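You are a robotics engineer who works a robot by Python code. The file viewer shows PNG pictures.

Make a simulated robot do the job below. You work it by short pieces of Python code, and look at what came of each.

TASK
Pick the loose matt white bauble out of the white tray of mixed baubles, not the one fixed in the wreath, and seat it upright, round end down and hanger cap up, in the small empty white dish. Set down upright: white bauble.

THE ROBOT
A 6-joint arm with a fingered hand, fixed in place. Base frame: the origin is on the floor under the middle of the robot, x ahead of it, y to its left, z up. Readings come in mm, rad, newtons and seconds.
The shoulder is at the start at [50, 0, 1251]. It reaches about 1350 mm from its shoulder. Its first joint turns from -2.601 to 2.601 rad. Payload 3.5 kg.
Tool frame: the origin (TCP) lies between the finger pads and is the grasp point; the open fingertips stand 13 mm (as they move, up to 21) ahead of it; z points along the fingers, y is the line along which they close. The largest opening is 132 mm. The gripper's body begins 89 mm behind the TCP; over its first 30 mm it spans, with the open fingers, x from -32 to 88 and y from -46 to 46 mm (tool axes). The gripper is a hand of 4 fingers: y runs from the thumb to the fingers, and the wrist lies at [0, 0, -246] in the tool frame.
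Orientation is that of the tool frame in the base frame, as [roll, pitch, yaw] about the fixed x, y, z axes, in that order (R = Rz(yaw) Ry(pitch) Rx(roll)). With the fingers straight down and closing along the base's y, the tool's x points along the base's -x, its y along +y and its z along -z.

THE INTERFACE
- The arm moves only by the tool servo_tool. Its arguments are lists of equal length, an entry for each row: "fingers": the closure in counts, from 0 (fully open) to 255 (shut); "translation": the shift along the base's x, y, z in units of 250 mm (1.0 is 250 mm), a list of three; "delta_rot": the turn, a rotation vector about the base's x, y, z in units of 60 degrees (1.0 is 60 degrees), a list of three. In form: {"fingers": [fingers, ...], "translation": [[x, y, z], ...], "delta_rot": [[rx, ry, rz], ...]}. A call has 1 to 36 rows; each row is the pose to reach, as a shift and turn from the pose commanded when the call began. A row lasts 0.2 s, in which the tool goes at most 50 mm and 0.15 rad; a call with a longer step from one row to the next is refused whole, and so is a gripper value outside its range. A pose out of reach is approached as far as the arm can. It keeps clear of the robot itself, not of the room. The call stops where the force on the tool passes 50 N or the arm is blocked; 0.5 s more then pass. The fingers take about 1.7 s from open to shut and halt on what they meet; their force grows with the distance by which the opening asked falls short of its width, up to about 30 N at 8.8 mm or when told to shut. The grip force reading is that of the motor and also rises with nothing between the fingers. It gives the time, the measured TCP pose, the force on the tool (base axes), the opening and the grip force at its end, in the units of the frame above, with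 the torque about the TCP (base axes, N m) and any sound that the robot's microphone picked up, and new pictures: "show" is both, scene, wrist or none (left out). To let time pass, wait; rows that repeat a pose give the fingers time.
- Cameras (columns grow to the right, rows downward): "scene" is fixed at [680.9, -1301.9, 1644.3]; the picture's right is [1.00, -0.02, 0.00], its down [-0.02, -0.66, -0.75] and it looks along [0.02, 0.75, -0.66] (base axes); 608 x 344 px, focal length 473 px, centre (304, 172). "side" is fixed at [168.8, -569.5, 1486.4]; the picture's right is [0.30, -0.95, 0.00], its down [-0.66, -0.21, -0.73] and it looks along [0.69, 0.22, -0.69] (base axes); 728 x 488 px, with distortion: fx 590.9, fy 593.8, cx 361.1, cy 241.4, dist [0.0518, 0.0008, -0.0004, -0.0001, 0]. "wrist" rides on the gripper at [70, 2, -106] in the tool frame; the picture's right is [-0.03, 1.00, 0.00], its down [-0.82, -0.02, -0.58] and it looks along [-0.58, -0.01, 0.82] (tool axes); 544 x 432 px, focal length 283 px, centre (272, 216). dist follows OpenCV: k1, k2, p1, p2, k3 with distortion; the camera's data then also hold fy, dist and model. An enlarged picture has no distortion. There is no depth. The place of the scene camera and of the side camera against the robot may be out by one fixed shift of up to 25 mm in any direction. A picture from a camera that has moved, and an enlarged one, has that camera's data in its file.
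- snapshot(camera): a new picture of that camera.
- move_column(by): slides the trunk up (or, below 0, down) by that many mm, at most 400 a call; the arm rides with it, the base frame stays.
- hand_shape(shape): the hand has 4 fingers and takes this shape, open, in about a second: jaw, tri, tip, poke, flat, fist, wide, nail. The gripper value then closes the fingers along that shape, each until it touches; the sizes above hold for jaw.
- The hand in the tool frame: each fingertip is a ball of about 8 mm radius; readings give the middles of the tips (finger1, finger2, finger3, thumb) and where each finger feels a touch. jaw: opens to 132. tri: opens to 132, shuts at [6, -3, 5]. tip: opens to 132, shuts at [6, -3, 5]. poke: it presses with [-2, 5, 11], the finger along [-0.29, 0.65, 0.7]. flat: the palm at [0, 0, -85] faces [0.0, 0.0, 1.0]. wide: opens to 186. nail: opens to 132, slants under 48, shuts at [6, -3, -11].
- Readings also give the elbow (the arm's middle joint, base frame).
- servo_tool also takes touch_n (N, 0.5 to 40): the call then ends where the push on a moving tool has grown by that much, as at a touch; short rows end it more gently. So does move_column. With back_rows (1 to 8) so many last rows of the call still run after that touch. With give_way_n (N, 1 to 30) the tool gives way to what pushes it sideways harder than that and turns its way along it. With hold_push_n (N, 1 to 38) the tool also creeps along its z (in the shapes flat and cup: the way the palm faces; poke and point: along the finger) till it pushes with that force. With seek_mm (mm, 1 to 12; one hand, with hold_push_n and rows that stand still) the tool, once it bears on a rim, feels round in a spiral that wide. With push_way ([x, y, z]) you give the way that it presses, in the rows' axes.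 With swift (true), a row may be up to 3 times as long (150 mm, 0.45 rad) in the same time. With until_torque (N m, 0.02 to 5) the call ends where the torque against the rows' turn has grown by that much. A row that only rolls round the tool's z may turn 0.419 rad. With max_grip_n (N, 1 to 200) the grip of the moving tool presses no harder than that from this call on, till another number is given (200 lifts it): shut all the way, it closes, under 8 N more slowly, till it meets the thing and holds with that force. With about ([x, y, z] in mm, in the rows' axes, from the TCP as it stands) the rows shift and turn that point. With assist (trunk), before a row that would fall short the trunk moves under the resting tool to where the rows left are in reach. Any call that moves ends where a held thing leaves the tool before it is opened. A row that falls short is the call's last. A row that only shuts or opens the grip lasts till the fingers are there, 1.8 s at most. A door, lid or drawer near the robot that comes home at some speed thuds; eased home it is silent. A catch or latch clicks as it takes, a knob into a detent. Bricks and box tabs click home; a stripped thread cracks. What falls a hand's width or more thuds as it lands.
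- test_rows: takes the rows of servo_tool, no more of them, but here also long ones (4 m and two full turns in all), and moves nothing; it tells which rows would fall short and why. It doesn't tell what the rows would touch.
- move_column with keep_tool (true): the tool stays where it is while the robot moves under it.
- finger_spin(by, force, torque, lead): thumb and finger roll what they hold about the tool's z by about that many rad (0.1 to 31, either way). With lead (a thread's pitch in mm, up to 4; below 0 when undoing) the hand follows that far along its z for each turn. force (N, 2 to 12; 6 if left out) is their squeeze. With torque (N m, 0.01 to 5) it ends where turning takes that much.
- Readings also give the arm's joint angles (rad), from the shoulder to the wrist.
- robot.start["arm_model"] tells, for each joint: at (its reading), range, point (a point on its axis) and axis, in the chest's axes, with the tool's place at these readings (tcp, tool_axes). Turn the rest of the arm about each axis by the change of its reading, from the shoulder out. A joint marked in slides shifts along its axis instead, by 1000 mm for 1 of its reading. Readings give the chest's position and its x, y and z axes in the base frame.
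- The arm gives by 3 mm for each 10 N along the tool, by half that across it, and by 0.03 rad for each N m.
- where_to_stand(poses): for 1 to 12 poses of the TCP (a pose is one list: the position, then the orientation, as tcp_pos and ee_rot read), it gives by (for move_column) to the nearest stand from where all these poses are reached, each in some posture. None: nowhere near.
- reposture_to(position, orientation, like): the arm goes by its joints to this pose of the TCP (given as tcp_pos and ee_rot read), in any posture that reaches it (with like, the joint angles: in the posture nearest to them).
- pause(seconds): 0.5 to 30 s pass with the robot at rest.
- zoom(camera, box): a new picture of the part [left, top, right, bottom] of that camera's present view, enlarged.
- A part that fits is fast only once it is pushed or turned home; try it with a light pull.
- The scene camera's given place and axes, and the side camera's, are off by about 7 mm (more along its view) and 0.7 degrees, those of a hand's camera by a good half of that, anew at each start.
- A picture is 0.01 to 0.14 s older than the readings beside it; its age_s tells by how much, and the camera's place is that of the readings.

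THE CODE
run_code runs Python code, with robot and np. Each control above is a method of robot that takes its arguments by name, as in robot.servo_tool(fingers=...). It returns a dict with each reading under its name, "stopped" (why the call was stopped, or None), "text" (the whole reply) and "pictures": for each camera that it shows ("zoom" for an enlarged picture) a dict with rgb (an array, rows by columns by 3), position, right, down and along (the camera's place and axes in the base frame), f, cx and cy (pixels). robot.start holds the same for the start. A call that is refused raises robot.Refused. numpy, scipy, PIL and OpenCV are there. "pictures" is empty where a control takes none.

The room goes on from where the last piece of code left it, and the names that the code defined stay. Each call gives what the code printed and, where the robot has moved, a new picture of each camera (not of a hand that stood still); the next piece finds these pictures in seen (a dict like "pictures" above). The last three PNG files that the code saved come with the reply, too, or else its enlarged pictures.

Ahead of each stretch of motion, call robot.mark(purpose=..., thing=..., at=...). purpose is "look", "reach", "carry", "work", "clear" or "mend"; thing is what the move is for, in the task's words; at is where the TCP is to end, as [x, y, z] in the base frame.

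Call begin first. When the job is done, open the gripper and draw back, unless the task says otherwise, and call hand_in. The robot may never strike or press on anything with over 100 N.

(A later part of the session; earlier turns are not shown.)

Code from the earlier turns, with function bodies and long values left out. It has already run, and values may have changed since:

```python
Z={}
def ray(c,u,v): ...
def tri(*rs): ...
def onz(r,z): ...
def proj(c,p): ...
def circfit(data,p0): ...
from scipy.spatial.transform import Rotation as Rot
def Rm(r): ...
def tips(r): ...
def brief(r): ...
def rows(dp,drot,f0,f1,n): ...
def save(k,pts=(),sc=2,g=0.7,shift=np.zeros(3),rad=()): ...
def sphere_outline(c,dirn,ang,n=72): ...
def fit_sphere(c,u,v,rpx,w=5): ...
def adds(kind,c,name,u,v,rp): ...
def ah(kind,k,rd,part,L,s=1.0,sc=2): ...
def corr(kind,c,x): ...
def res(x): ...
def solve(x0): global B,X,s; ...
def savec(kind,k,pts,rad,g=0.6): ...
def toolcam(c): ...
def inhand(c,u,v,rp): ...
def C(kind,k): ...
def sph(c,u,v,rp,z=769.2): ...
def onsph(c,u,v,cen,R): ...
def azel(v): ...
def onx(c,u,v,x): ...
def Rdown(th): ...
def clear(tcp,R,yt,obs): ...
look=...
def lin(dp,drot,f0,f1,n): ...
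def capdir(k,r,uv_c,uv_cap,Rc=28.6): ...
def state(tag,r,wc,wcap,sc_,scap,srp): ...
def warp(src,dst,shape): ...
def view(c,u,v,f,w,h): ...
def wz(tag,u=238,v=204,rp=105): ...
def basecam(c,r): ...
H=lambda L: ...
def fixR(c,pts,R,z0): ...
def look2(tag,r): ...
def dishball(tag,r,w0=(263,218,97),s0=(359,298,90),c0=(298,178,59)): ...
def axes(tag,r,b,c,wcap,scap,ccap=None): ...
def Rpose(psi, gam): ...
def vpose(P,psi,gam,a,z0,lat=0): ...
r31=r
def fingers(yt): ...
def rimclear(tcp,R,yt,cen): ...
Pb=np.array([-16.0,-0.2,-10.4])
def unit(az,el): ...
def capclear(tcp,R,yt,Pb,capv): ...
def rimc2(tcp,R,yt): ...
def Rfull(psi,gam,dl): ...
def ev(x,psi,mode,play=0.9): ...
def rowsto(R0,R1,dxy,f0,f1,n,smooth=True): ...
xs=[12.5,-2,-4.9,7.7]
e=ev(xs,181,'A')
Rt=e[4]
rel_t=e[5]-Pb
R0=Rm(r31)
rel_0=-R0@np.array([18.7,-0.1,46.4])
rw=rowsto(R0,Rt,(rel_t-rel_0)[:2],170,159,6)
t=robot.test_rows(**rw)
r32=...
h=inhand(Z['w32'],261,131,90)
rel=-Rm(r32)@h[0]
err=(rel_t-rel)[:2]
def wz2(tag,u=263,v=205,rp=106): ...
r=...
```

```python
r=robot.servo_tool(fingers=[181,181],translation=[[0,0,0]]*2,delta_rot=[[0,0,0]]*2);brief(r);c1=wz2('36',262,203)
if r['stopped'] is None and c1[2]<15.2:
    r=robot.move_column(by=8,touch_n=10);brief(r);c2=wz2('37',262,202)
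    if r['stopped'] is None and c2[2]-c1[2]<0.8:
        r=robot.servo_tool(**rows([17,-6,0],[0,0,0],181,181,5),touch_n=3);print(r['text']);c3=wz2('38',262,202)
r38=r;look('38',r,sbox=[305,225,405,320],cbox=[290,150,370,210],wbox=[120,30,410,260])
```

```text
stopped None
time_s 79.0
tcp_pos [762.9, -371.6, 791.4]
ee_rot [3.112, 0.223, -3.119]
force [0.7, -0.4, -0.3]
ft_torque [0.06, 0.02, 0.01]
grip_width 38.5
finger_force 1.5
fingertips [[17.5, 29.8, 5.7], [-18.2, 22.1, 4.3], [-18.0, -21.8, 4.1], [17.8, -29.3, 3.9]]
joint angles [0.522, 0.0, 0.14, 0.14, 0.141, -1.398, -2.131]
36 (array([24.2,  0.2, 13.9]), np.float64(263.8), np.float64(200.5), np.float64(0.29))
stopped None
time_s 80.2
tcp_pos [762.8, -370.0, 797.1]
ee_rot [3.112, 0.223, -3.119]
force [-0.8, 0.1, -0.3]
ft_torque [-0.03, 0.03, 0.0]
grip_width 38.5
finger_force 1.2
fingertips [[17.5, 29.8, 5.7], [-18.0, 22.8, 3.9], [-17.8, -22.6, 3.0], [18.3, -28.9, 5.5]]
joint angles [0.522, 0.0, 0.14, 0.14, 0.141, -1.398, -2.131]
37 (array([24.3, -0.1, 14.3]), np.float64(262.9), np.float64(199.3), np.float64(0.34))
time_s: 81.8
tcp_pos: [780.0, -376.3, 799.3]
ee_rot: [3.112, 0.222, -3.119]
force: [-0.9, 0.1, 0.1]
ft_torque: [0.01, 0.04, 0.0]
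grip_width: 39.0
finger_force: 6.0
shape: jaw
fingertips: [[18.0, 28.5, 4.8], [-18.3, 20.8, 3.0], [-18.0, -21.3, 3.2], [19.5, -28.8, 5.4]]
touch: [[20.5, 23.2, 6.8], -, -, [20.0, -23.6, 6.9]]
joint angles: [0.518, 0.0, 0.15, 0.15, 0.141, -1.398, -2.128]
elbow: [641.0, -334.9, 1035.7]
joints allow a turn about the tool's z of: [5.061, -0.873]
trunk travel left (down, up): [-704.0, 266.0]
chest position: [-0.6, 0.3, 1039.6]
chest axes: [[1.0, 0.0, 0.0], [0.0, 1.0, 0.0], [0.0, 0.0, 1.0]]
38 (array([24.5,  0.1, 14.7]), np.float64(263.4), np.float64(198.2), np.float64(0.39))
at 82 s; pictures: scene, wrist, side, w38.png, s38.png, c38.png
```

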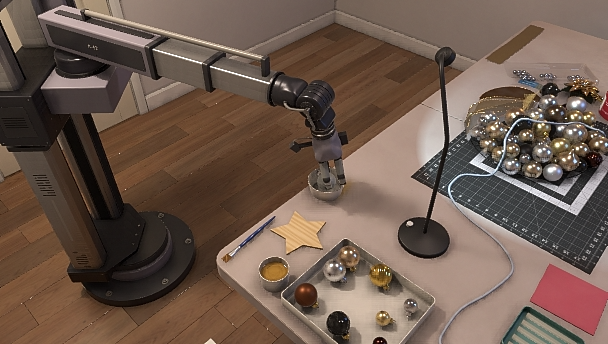

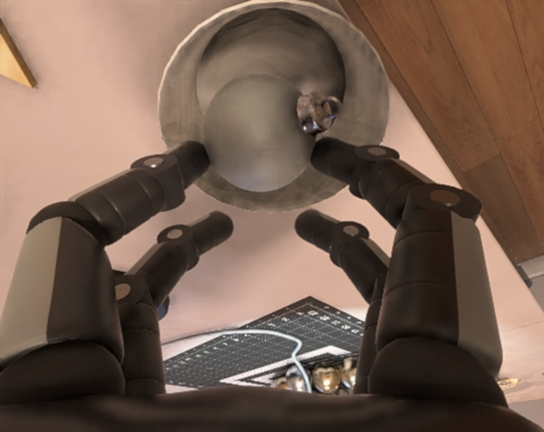

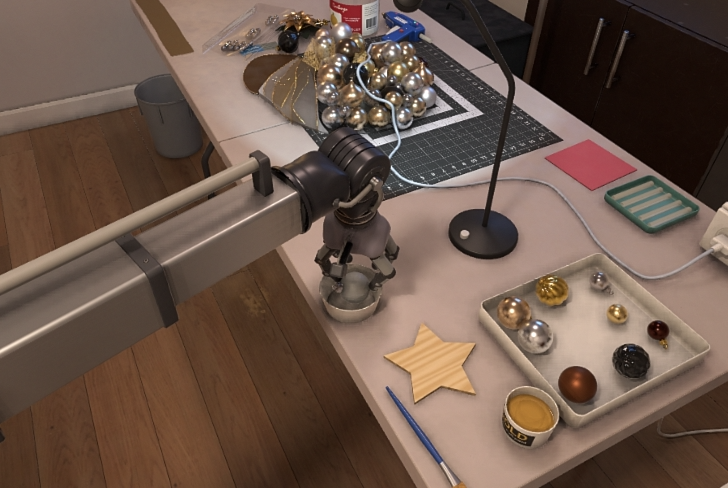

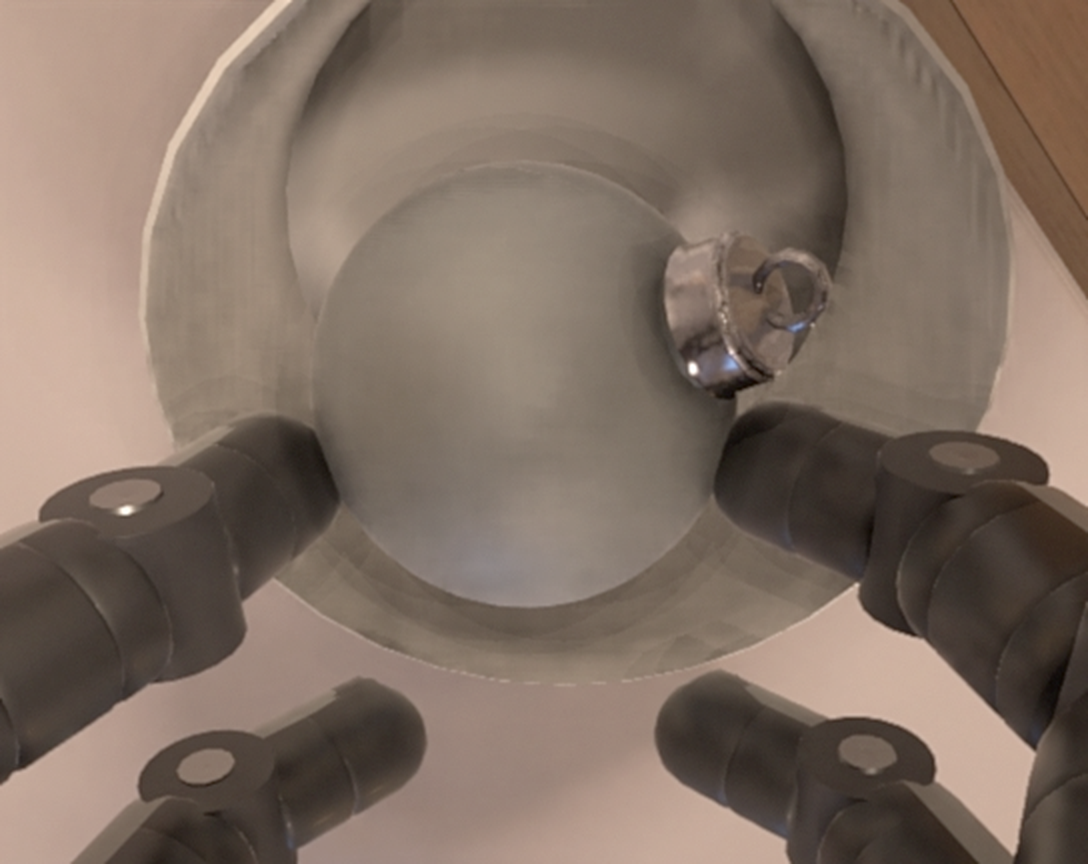

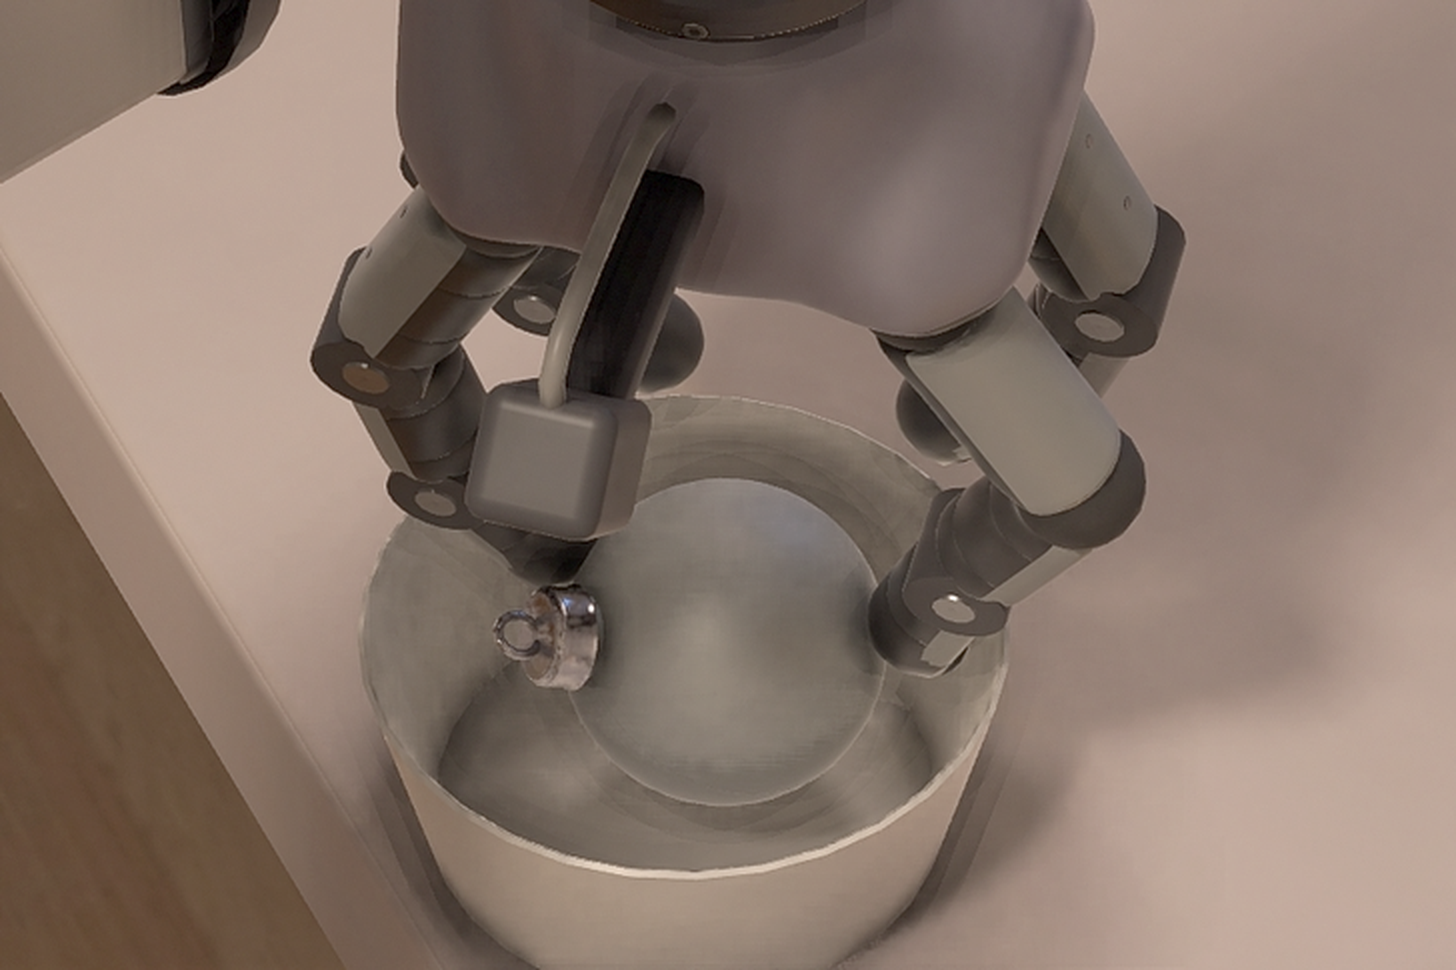

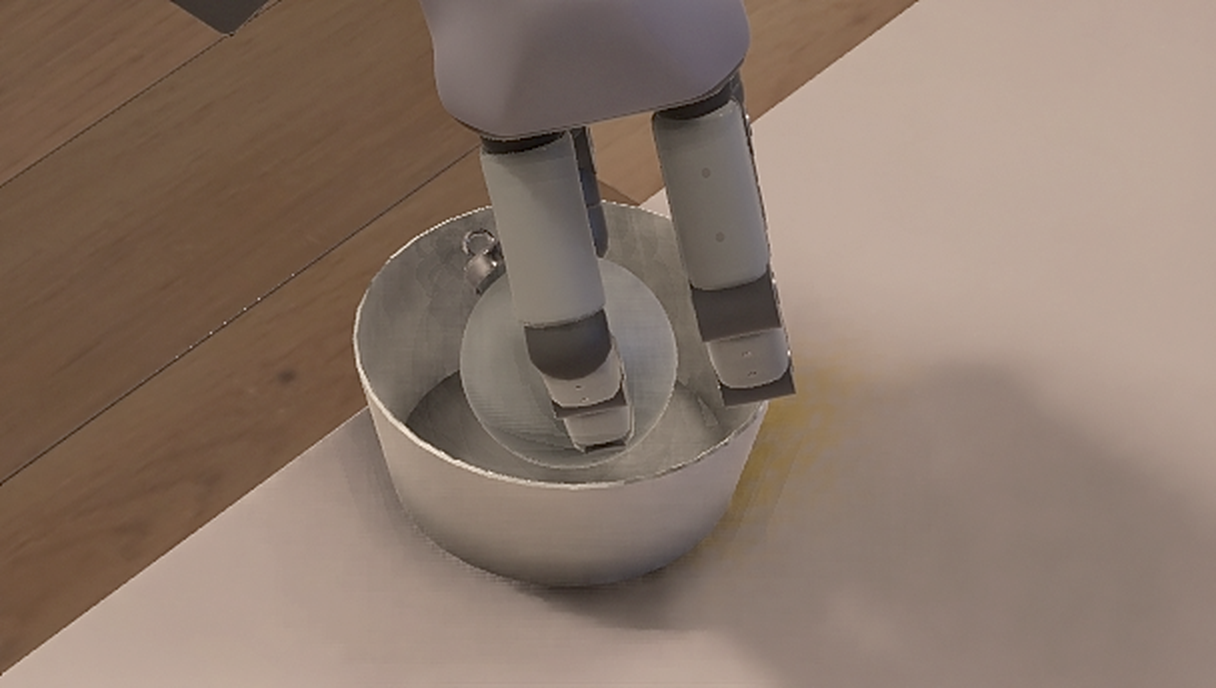

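```python
import inspect
look2('n0',r38)
```

```text
at 82 s; pictures: wn0.png, sn0.png, cn0.png
```

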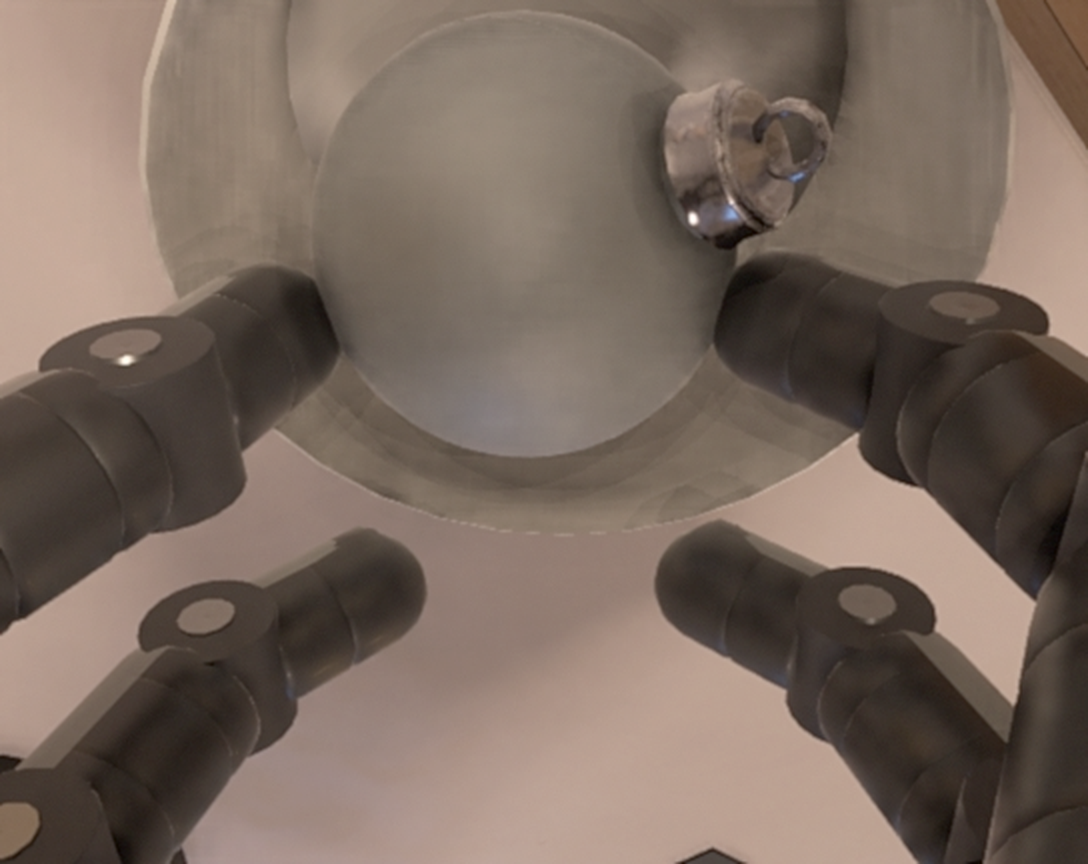

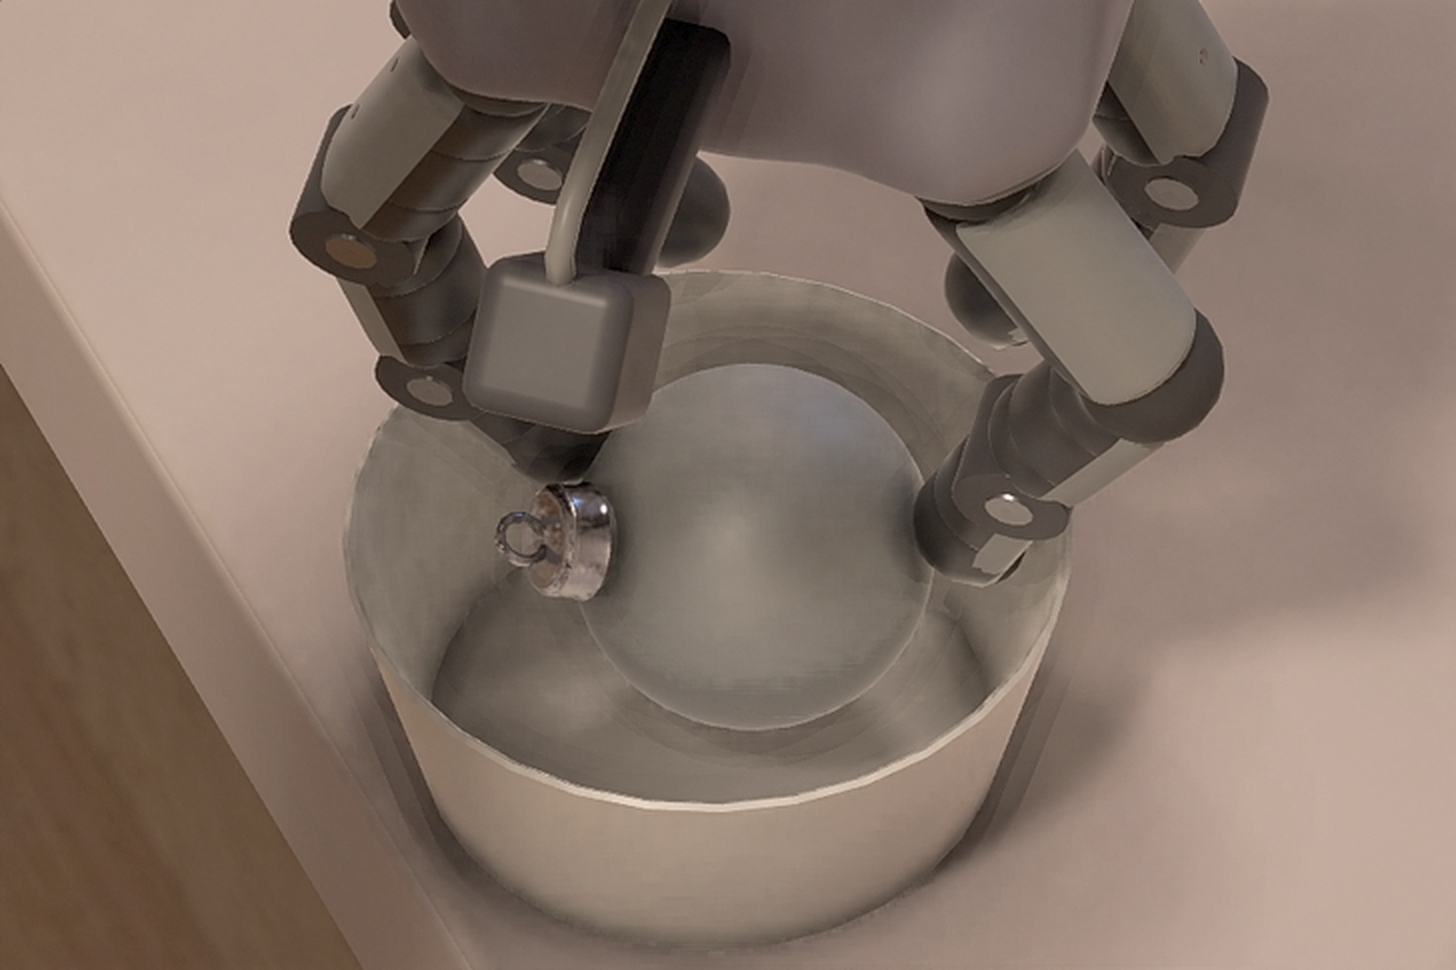

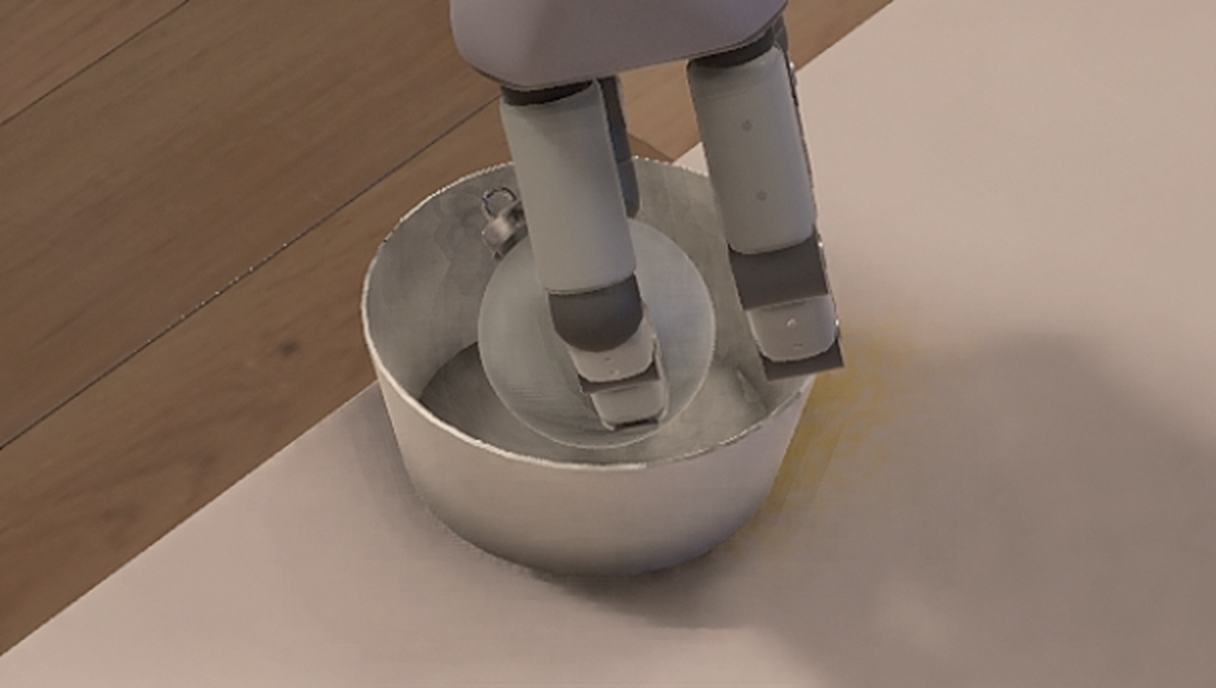

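```python
print(r38['text'])
print(wz2('n0b',263,198,106))
```

```text
time_s: 81.8
tcp_pos: [780.0, -376.3, 799.3]
ee_rot: [3.112, 0.222, -3.119]
force: [-0.9, 0.1, 0.1]
ft_torque: [0.01, 0.04, 0.0]
grip_width: 39.0
finger_force: 6.0
shape: jaw
fingertips: [[18.0, 28.5, 4.8], [-18.3, 20.8, 3.0], [-18.0, -21.3, 3.2], [19.5, -28.8, 5.4]]
touch: [[20.5, 23.2, 6.8], -, -, [20.0, -23.6, 6.9]]
joint angles: [0.518, 0.0, 0.15, 0.15, 0.141, -1.398, -2.128]
elbow: [641.0, -334.9, 1035.7]
joints allow a turn about the tool's z of: [5.061, -0.873]
trunk travel left (down, up): [-704.0, 266.0]
chest position: [-0.6, 0.3, 1039.6]
chest axes: [[1.0, 0.0, 0.0], [0.0, 1.0, 0.0], [0.0, 0.0, 1.0]]
n0b (array([24.5,  0.1, 14.7]), np.float64(263.4), np.float64(198.2), np.float64(0.45))
[24.5  0.1 14.7]
at 82 s; pictures: 210_zoom.png
```

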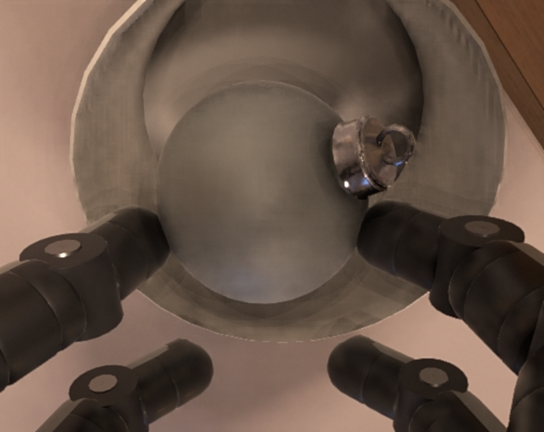

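```python
R38=Rm(r38);t38=np.array(r38['tcp_pos']);cen=np.array([760,-370.7,779.6])
print('now',rimclear(t38,R38,[28.5,21,21,28.8],cen), (t38+R38@[24.5,.1,14.7]).round(1))
print(Rpose(181,-12.7).round(3));print(R38.round(3))
res=[]
for gam in (12.7,16,19,22):
  for D in (4,6,7):
    best=None
    R=Rpose(181,-gam)
    bt=np.array([24.5,0.1,14.7])+R.T@np.array([0,0,D])
    off=np.hypot(bt[0]-18.7,bt[2]-5.1);yc=np.sqrt(32.9**2-off**2)-1.5
    for bx in range(-14,15,1):
      for by in np.arange(-4,4.1,1):
        Pb_=np.array([bx,by,769.2-779.6]);tcp=Pb_-R@bt
        c=rimc2(tcp,R,[yc,22,22,yc])
        if best is None or c.min()>best[0]: best=(c.min().round(1),bx,by,c.round(1))
    print(gam,D,bt.round(1),round(off,1),best)
```

```text
now [17.4, 12.0, 10.2, 7.2] [ 759.3 -376.2  779.6]
[[-0.975 -0.017 -0.22 ]
 [-0.017  1.    -0.004]
 [ 0.22   0.    -0.976]]
[[-0.975 -0.029  0.219]
 [-0.022  0.999  0.035]
 [-0.22   0.029 -0.975]]
12.7 4 [25.4  0.1 10.8] 8.8 (np.float64(-1.6), 6, np.float64(-2.0), array([-1.4, -1.4,  0.4, -1.6]))
12.7 6 [25.8  0.1  8.8] 8.0 (np.float64(-2.6), 5, np.float64(-2.0), array([-2.6, -1.9, -0.1, -2.1]))
12.7 7 [26.   0.1  7.9] 7.8 (np.float64(-3.0), 4, np.float64(-3.0), array([-2.4, -3. , -0.3, -3. ]))
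16 4 [25.6  0.1 10.9] 9.0 (np.float64(-1.9), 5, np.float64(-2.0), array([-1.9, -1.8, -0. , -1.7]))
16 6 [26.2  0.1  8.9] 8.4 (np.float64(-3.0), 4, np.float64(-2.0), array([-3. , -2.3, -0.5, -2.3]))
16 7 [26.4  0.1  8. ] 8.2 (np.float64(-3.4), 3, np.float64(-3.0), array([-3.2, -3.4, -0.7, -3.2]))
19 4 [25.8  0.1 10.9] 9.2 (np.float64(-2.4), 4, np.float64(-2.0), array([-2.4, -2.4, -0.6, -1.9]))
19 6 [26.5  0.1  9. ] 8.7 (np.float64(-3.3), 3, np.float64(-3.0), array([-3.1, -3.3, -0.6, -3.3]))
19 7 [26.8  0.1  8.1] 8.6 (np.float64(-4.1), 3, np.float64(-3.0), array([-4.1, -3.1, -0.4, -3.8]))
22 4 [26.   0.1 11. ] 9.4 (np.float64(-3.1), 3, np.float64(-2.0), array([-2.8, -3.1, -1.2, -2.2]))
22 6 [26.7  0.1  9.1] 9.0 (np.float64(-4.0), 2, np.float64(-3.0), array([-4. , -4. , -1.2, -3.6]))
22 7 [27.1  0.1  8.2] 9.0 (np.float64(-4.9), 2, np.float64(-4.0), array([-4.9, -4.2, -0.5, -4.9]))
at 82 s; pictures: none, as the robot has not moved
```

```python
print(Rpose(181,12.7).round(3))
capv0=np.array([np.sin(np.radians(68))*np.cos(np.radians(128)),np.sin(np.radians(68))*np.sin(np.radians(128)),np.cos(np.radians(68))])
capT=R38.T@capv0;print('cap in tool',capT.round(3))
for gam in (12.7,16,19,22,26,30):
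  for D in (4,6,7):
    best=None
    R=Rpose(181,gam)
    bt=np.array([24.5,0.1,14.7])+R.T@np.array([0,0,D])
    off=np.hypot(bt[0]-18.7,bt[2]-5.1);yc=np.sqrt(32.9**2-off**2)-1.5
    for bx in range(-14,15,1):
      for by in np.arange(-4,4.1,1):
        Pb_=np.array([bx,by,769.2-779.6]);tcp=Pb_-R@bt
        c=rimc2(tcp,R,[yc,22,22,yc])
        if best is None or c.min()>best[0]: best=(float(c.min().round(1)),bx,float(by),c.round(1))
    print(gam,D,bt.round(1),round(off,1),best,azel(R@capT),round(capclear(np.array([0,0,0.])-R@bt,R,yc,np.zeros(3),R@capT),1))
```

```text
[[-0.975 -0.017  0.22 ]
 [-0.017  1.     0.004]
 [-0.22   0.    -0.976]]
cap in tool [ 0.458  0.757 -0.465]
12.7 4 [23.6  0.1 10.8] 7.5 (1.9, -11, -2.0, array([1.9, 4.4, 2.3, 1.9])) (np.float64(126.9), np.float64(20.7)) 4.8
12.7 6 [23.2  0.1  8.8] 5.8 (0.5, -10, -2.0, array([0.5, 2.8, 0.6, 1. ])) (np.float64(126.9), np.float64(20.7)) 5.3
12.7 7 [23.   0.1  7.9] 5.1 (-0.2, -10, -2.0, array([-0.2,  2.3,  0.1,  0.6])) (np.float64(126.9), np.float64(20.7)) 5.6
16 4 [23.4  0.1 10.9] 7.4 (2.2, -8, -2.0, array([2.2, 4.1, 2.2, 2.2])) (np.float64(127.9), np.float64(18.7)) 4.7
16 6 [22.8  0.1  8.9] 5.6 (0.7, -8, -2.0, array([0.7, 3.1, 1.1, 1.2])) (np.float64(127.9), np.float64(18.7)) 5.0
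16 7 [22.6  0.1  8. ] 4.8 (-0.1, -8, -2.0, array([-0.1,  2.7,  0.6,  0.7])) (np.float64(127.9), np.float64(18.7)) 5.3
19 4 [23.2  0.1 10.9] 7.4 (2.5, -5, -2.0, array([2.5, 4.2, 2.7, 2.5])) (np.float64(128.7), np.float64(16.9)) 4.5
19 6 [22.5  0.1  9. ] 5.5 (0.9, -5, -2.0, array([0.9, 2.8, 1.1, 1.4])) (np.float64(128.7), np.float64(16.9)) 4.8
19 7 [22.2  0.1  8.1] 4.6 (0.1, -5, -2.0, array([0.1, 2.2, 0.4, 1. ])) (np.float64(128.7), np.float64(16.9)) 5.0
22 4 [23.   0.1 11. ] 7.3 (2.7, 0, -2.0, array([2.8, 3.8, 3. , 2.7])) (np.float64(129.3), np.float64(15.1)) 4.3
22 6 [22.3  0.1  9.1] 5.4 (1.1, -1, -2.0, array([1.1, 2.6, 1.4, 1.6])) (np.float64(129.3), np.float64(15.1)) 4.5
22 7 [21.9  0.1  8.2] 4.4 (0.2, -1, -2.0, array([0.2, 1.8, 0.5, 1.1])) (np.float64(129.3), np.float64(15.1)) 4.7
26 4 [22.7  0.1 11.1] 7.2 (2.6, 0, -2.0, array([2.6, 6.7, 5.8, 2.6])) (np.float64(130.1), np.float64(12.6)) 4.1
26 6 [21.9  0.1  9.3] 5.3 (0.9, 9, -2.0, array([0.9, 2.9, 2.9, 0.9])) (np.float64(130.1), np.float64(12.6)) 4.2
26 7 [21.4  0.1  8.4] 4.3 (0.1, 4, -3.0, array([0.2, 2.7, 2. , 0.1])) (np.float64(130.1), np.float64(12.6)) 4.3
30 4 [22.5  0.1 11.2] 7.2 (2.2, 7, -2.0, array([2.3, 7.5, 7.3, 2.2])) (np.float64(130.7), np.float64(10.0)) 3.9
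30 6 [21.5  0.1  9.5] 5.2 (0.5, 3, -3.0, array([0.5, 6.8, 5.6, 0.5])) (np.float64(130.7), np.float64(10.0)) 3.9
30 7 [21.   0.1  8.6] 4.2 (-0.2, 8, -3.0, array([-0.2,  4.4,  4.3, -0.2])) (np.float64(130.7), np.float64(10.0)) 3.9
at 82 s; pictures: none, as the robot has not moved
```

```python
R1=Rpose(181,20);bt=np.array([24.7,0.1,14.9])
tgt=np.array([760-4,-370.7-2.0,769.2])-R1@bt
print(tgt)
robot.mark(purpose='mend',thing='loose matt white bauble',at=[float(x) for x in tgt])
r39=robot.servo_tool(**rowsto(R38,R1,(tgt-t38)[:2],181,181,5))
print(r39['stopped'],r39['tcp_pos'],r39['ee_rot'],r39['finger_force'],r39['fingertips'])
if r39['stopped'] is None:
    by=float(tgt[2]-r39['tcp_pos'][2]-0.8);print('by',by)
    r40=robot.move_column(by=by,touch_n=2.5);print(r40['text'])
    look2('n1',r40);print(inhand(Z['wn1'],263,117,106))
```

```text
[ 774.11329394 -372.48384651  791.64931759]
None [774.8, -373.3, 806.8] [3.137, 0.345, -3.129] 1.6 [[18.1, 29.2, 5.0], [-18.3, 22.0, 3.9], [-18.5, -22.2, 4.1], [19.5, -28.8, 5.4]]
by -15.950682410145806
time_s: 85.5
tcp_pos: [774.5, -373.5, 790.5]
ee_rot: [3.138, 0.344, -3.128]
force: [0.3, 1.0, 2.6]
ft_torque: [-0.02, 0.02, 0.01]
grip_width: 38.4
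finger_force: 2.8
shape: jaw
fingertips: [[18.1, 27.6, 5.3], [-18.3, 22.0, 3.9], [-18.5, -22.2, 4.1], [19.5, -28.8, 5.4]]
touch: [[19.9, 23.0, 7.8], -, -, [20.4, -23.4, 6.9]]
joint angles: [0.531, 0.0, 0.131, 0.131, 0.187, -1.281, -2.143]
elbow: [605.2, -325.6, 1023.0]
trunk travel left (down, up): [-688.0, 282.0]
chest position: [-0.5, 0.3, 1022.5]
chest axes: [[1.0, 0.0, 0.0002], [0.0, 1.0, -0.0001], [-0.0002, 0.0001, 1.0]]
stopped: the force on the tool changed by as much as was asked; the commanded pose is now the measured one
(array([24.8, -0.1, 15.1]), np.float64(262.6), np.float64(121.4), np.float64(0.27))
at 86 s; pictures: scene, wrist, side, wn1.png, sn1.png, cn1.png
```

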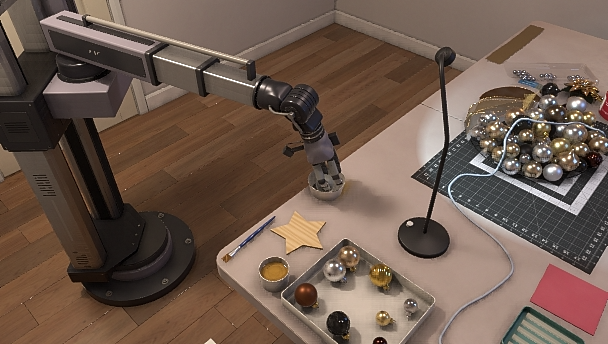

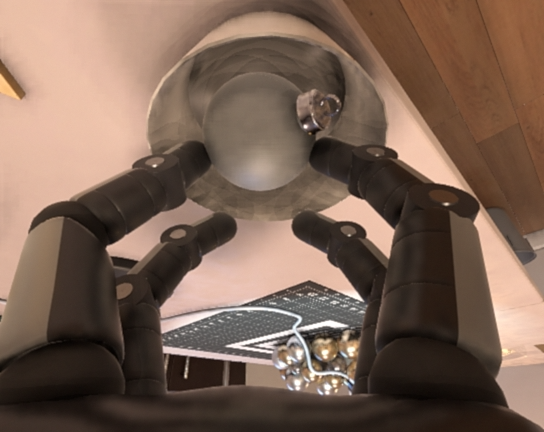

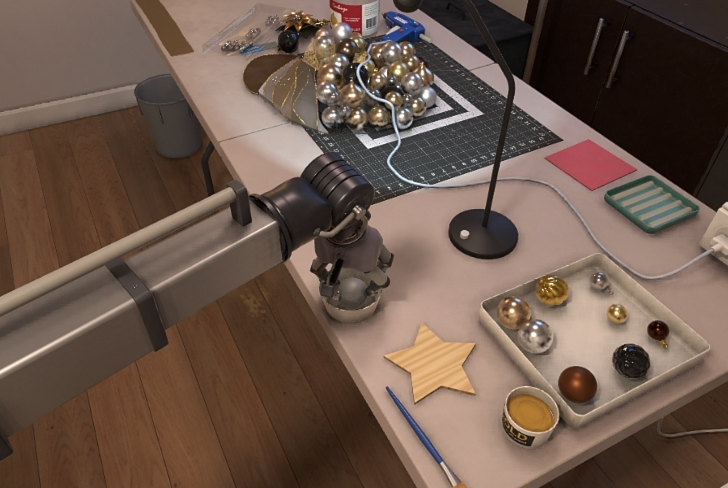

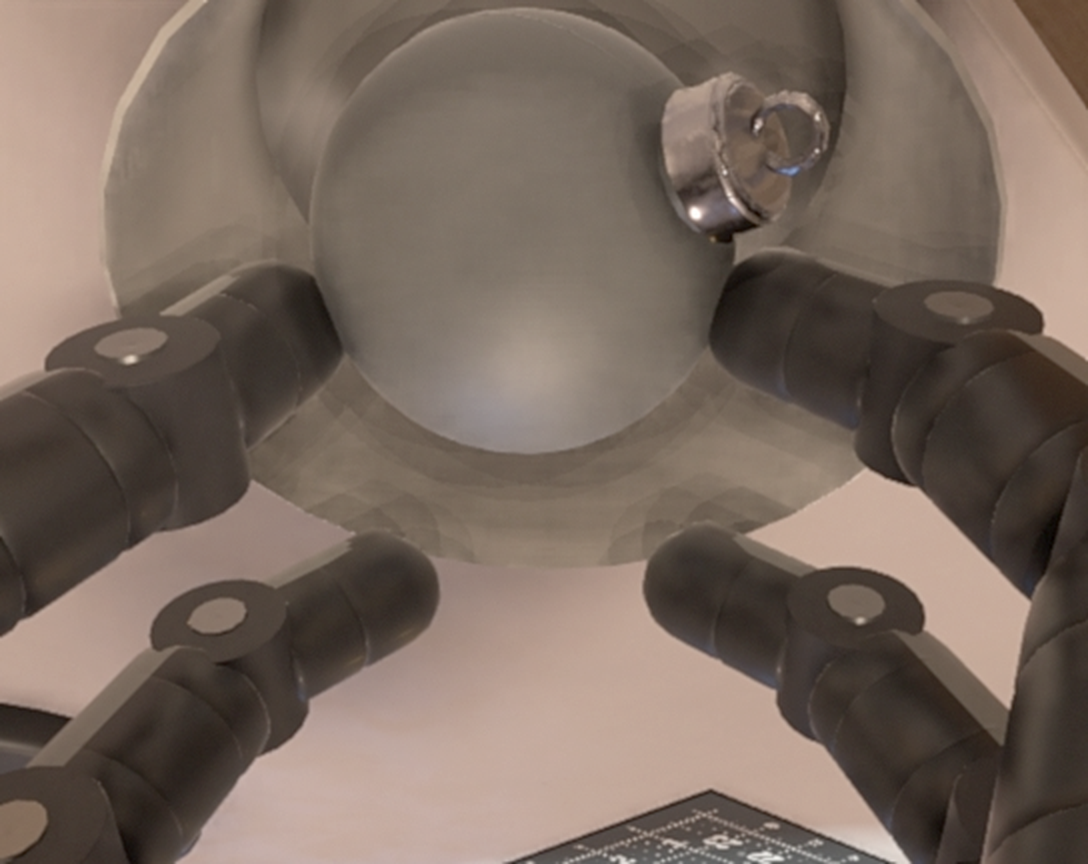

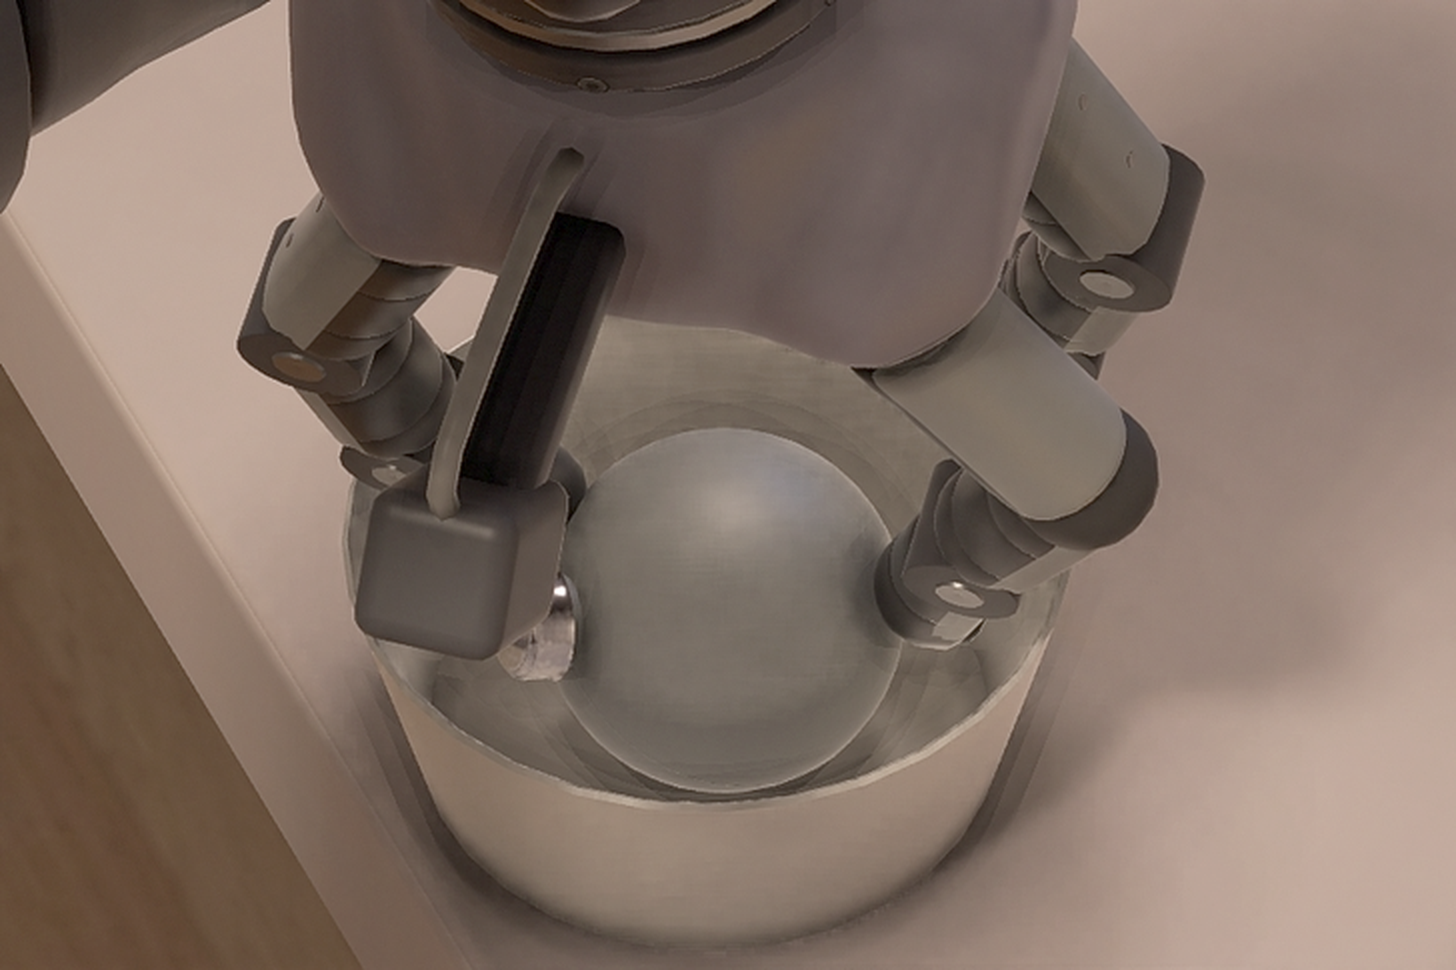

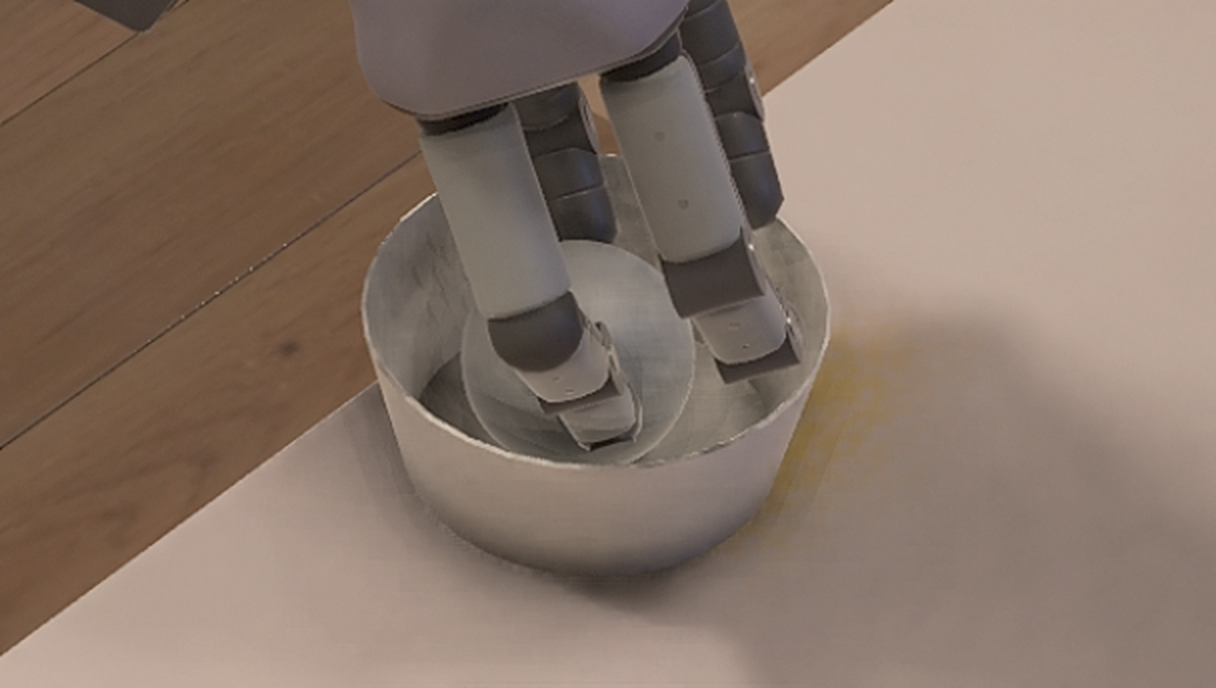

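```python
r41=robot.move_column(by=-6.0,touch_n=8);print(r41['text'])
look2('n2',r41);print(inhand(Z['wn2'],263,121,110))
print(rimclear(np.array(r41['tcp_pos']),Rm(r41),np.abs(np.array(r41['fingertips'])[:,1]),cen))
```

```text
time_s: 86.7
tcp_pos: [775.5, -372.9, 784.0]
ee_rot: [3.138, 0.35, -3.129]
force: [0.8, 0.8, 5.9]
ft_torque: [-0.01, 0.01, -0.02]
grip_width: 38.8
finger_force: 3.1
shape: jaw
fingertips: [[17.5, 29.3, 6.3], [-18.3, 24.6, 4.1], [-18.2, -23.0, 4.0], [18.3, -29.9, 5.7]]
touch: [[20.8, 24.2, 6.2], -, [-22.0, -21.5, 13.4], [20.0, -23.9, 6.1]]
joint angles: [0.531, 0.0, 0.131, 0.131, 0.187, -1.278, -2.143]
elbow: [605.1, -325.7, 1017.6]
trunk travel left (down, up): [-682.0, 288.0]
chest position: [-0.1, -0.5, 1016.8]
chest axes: [[1.0, 0.0, 0.0004], [0.0, 1.0, -0.0002], [-0.0004, 0.0002, 1.0]]
(array([24.7, -0. , 10.8]), np.float64(262.4), np.float64(128.2), np.float64(0.69))
[0.5, 0.2, -1.1, 2.5]
at 87 s; pictures: scene, wrist, side, wn2.png, sn2.png, cn2.png
```

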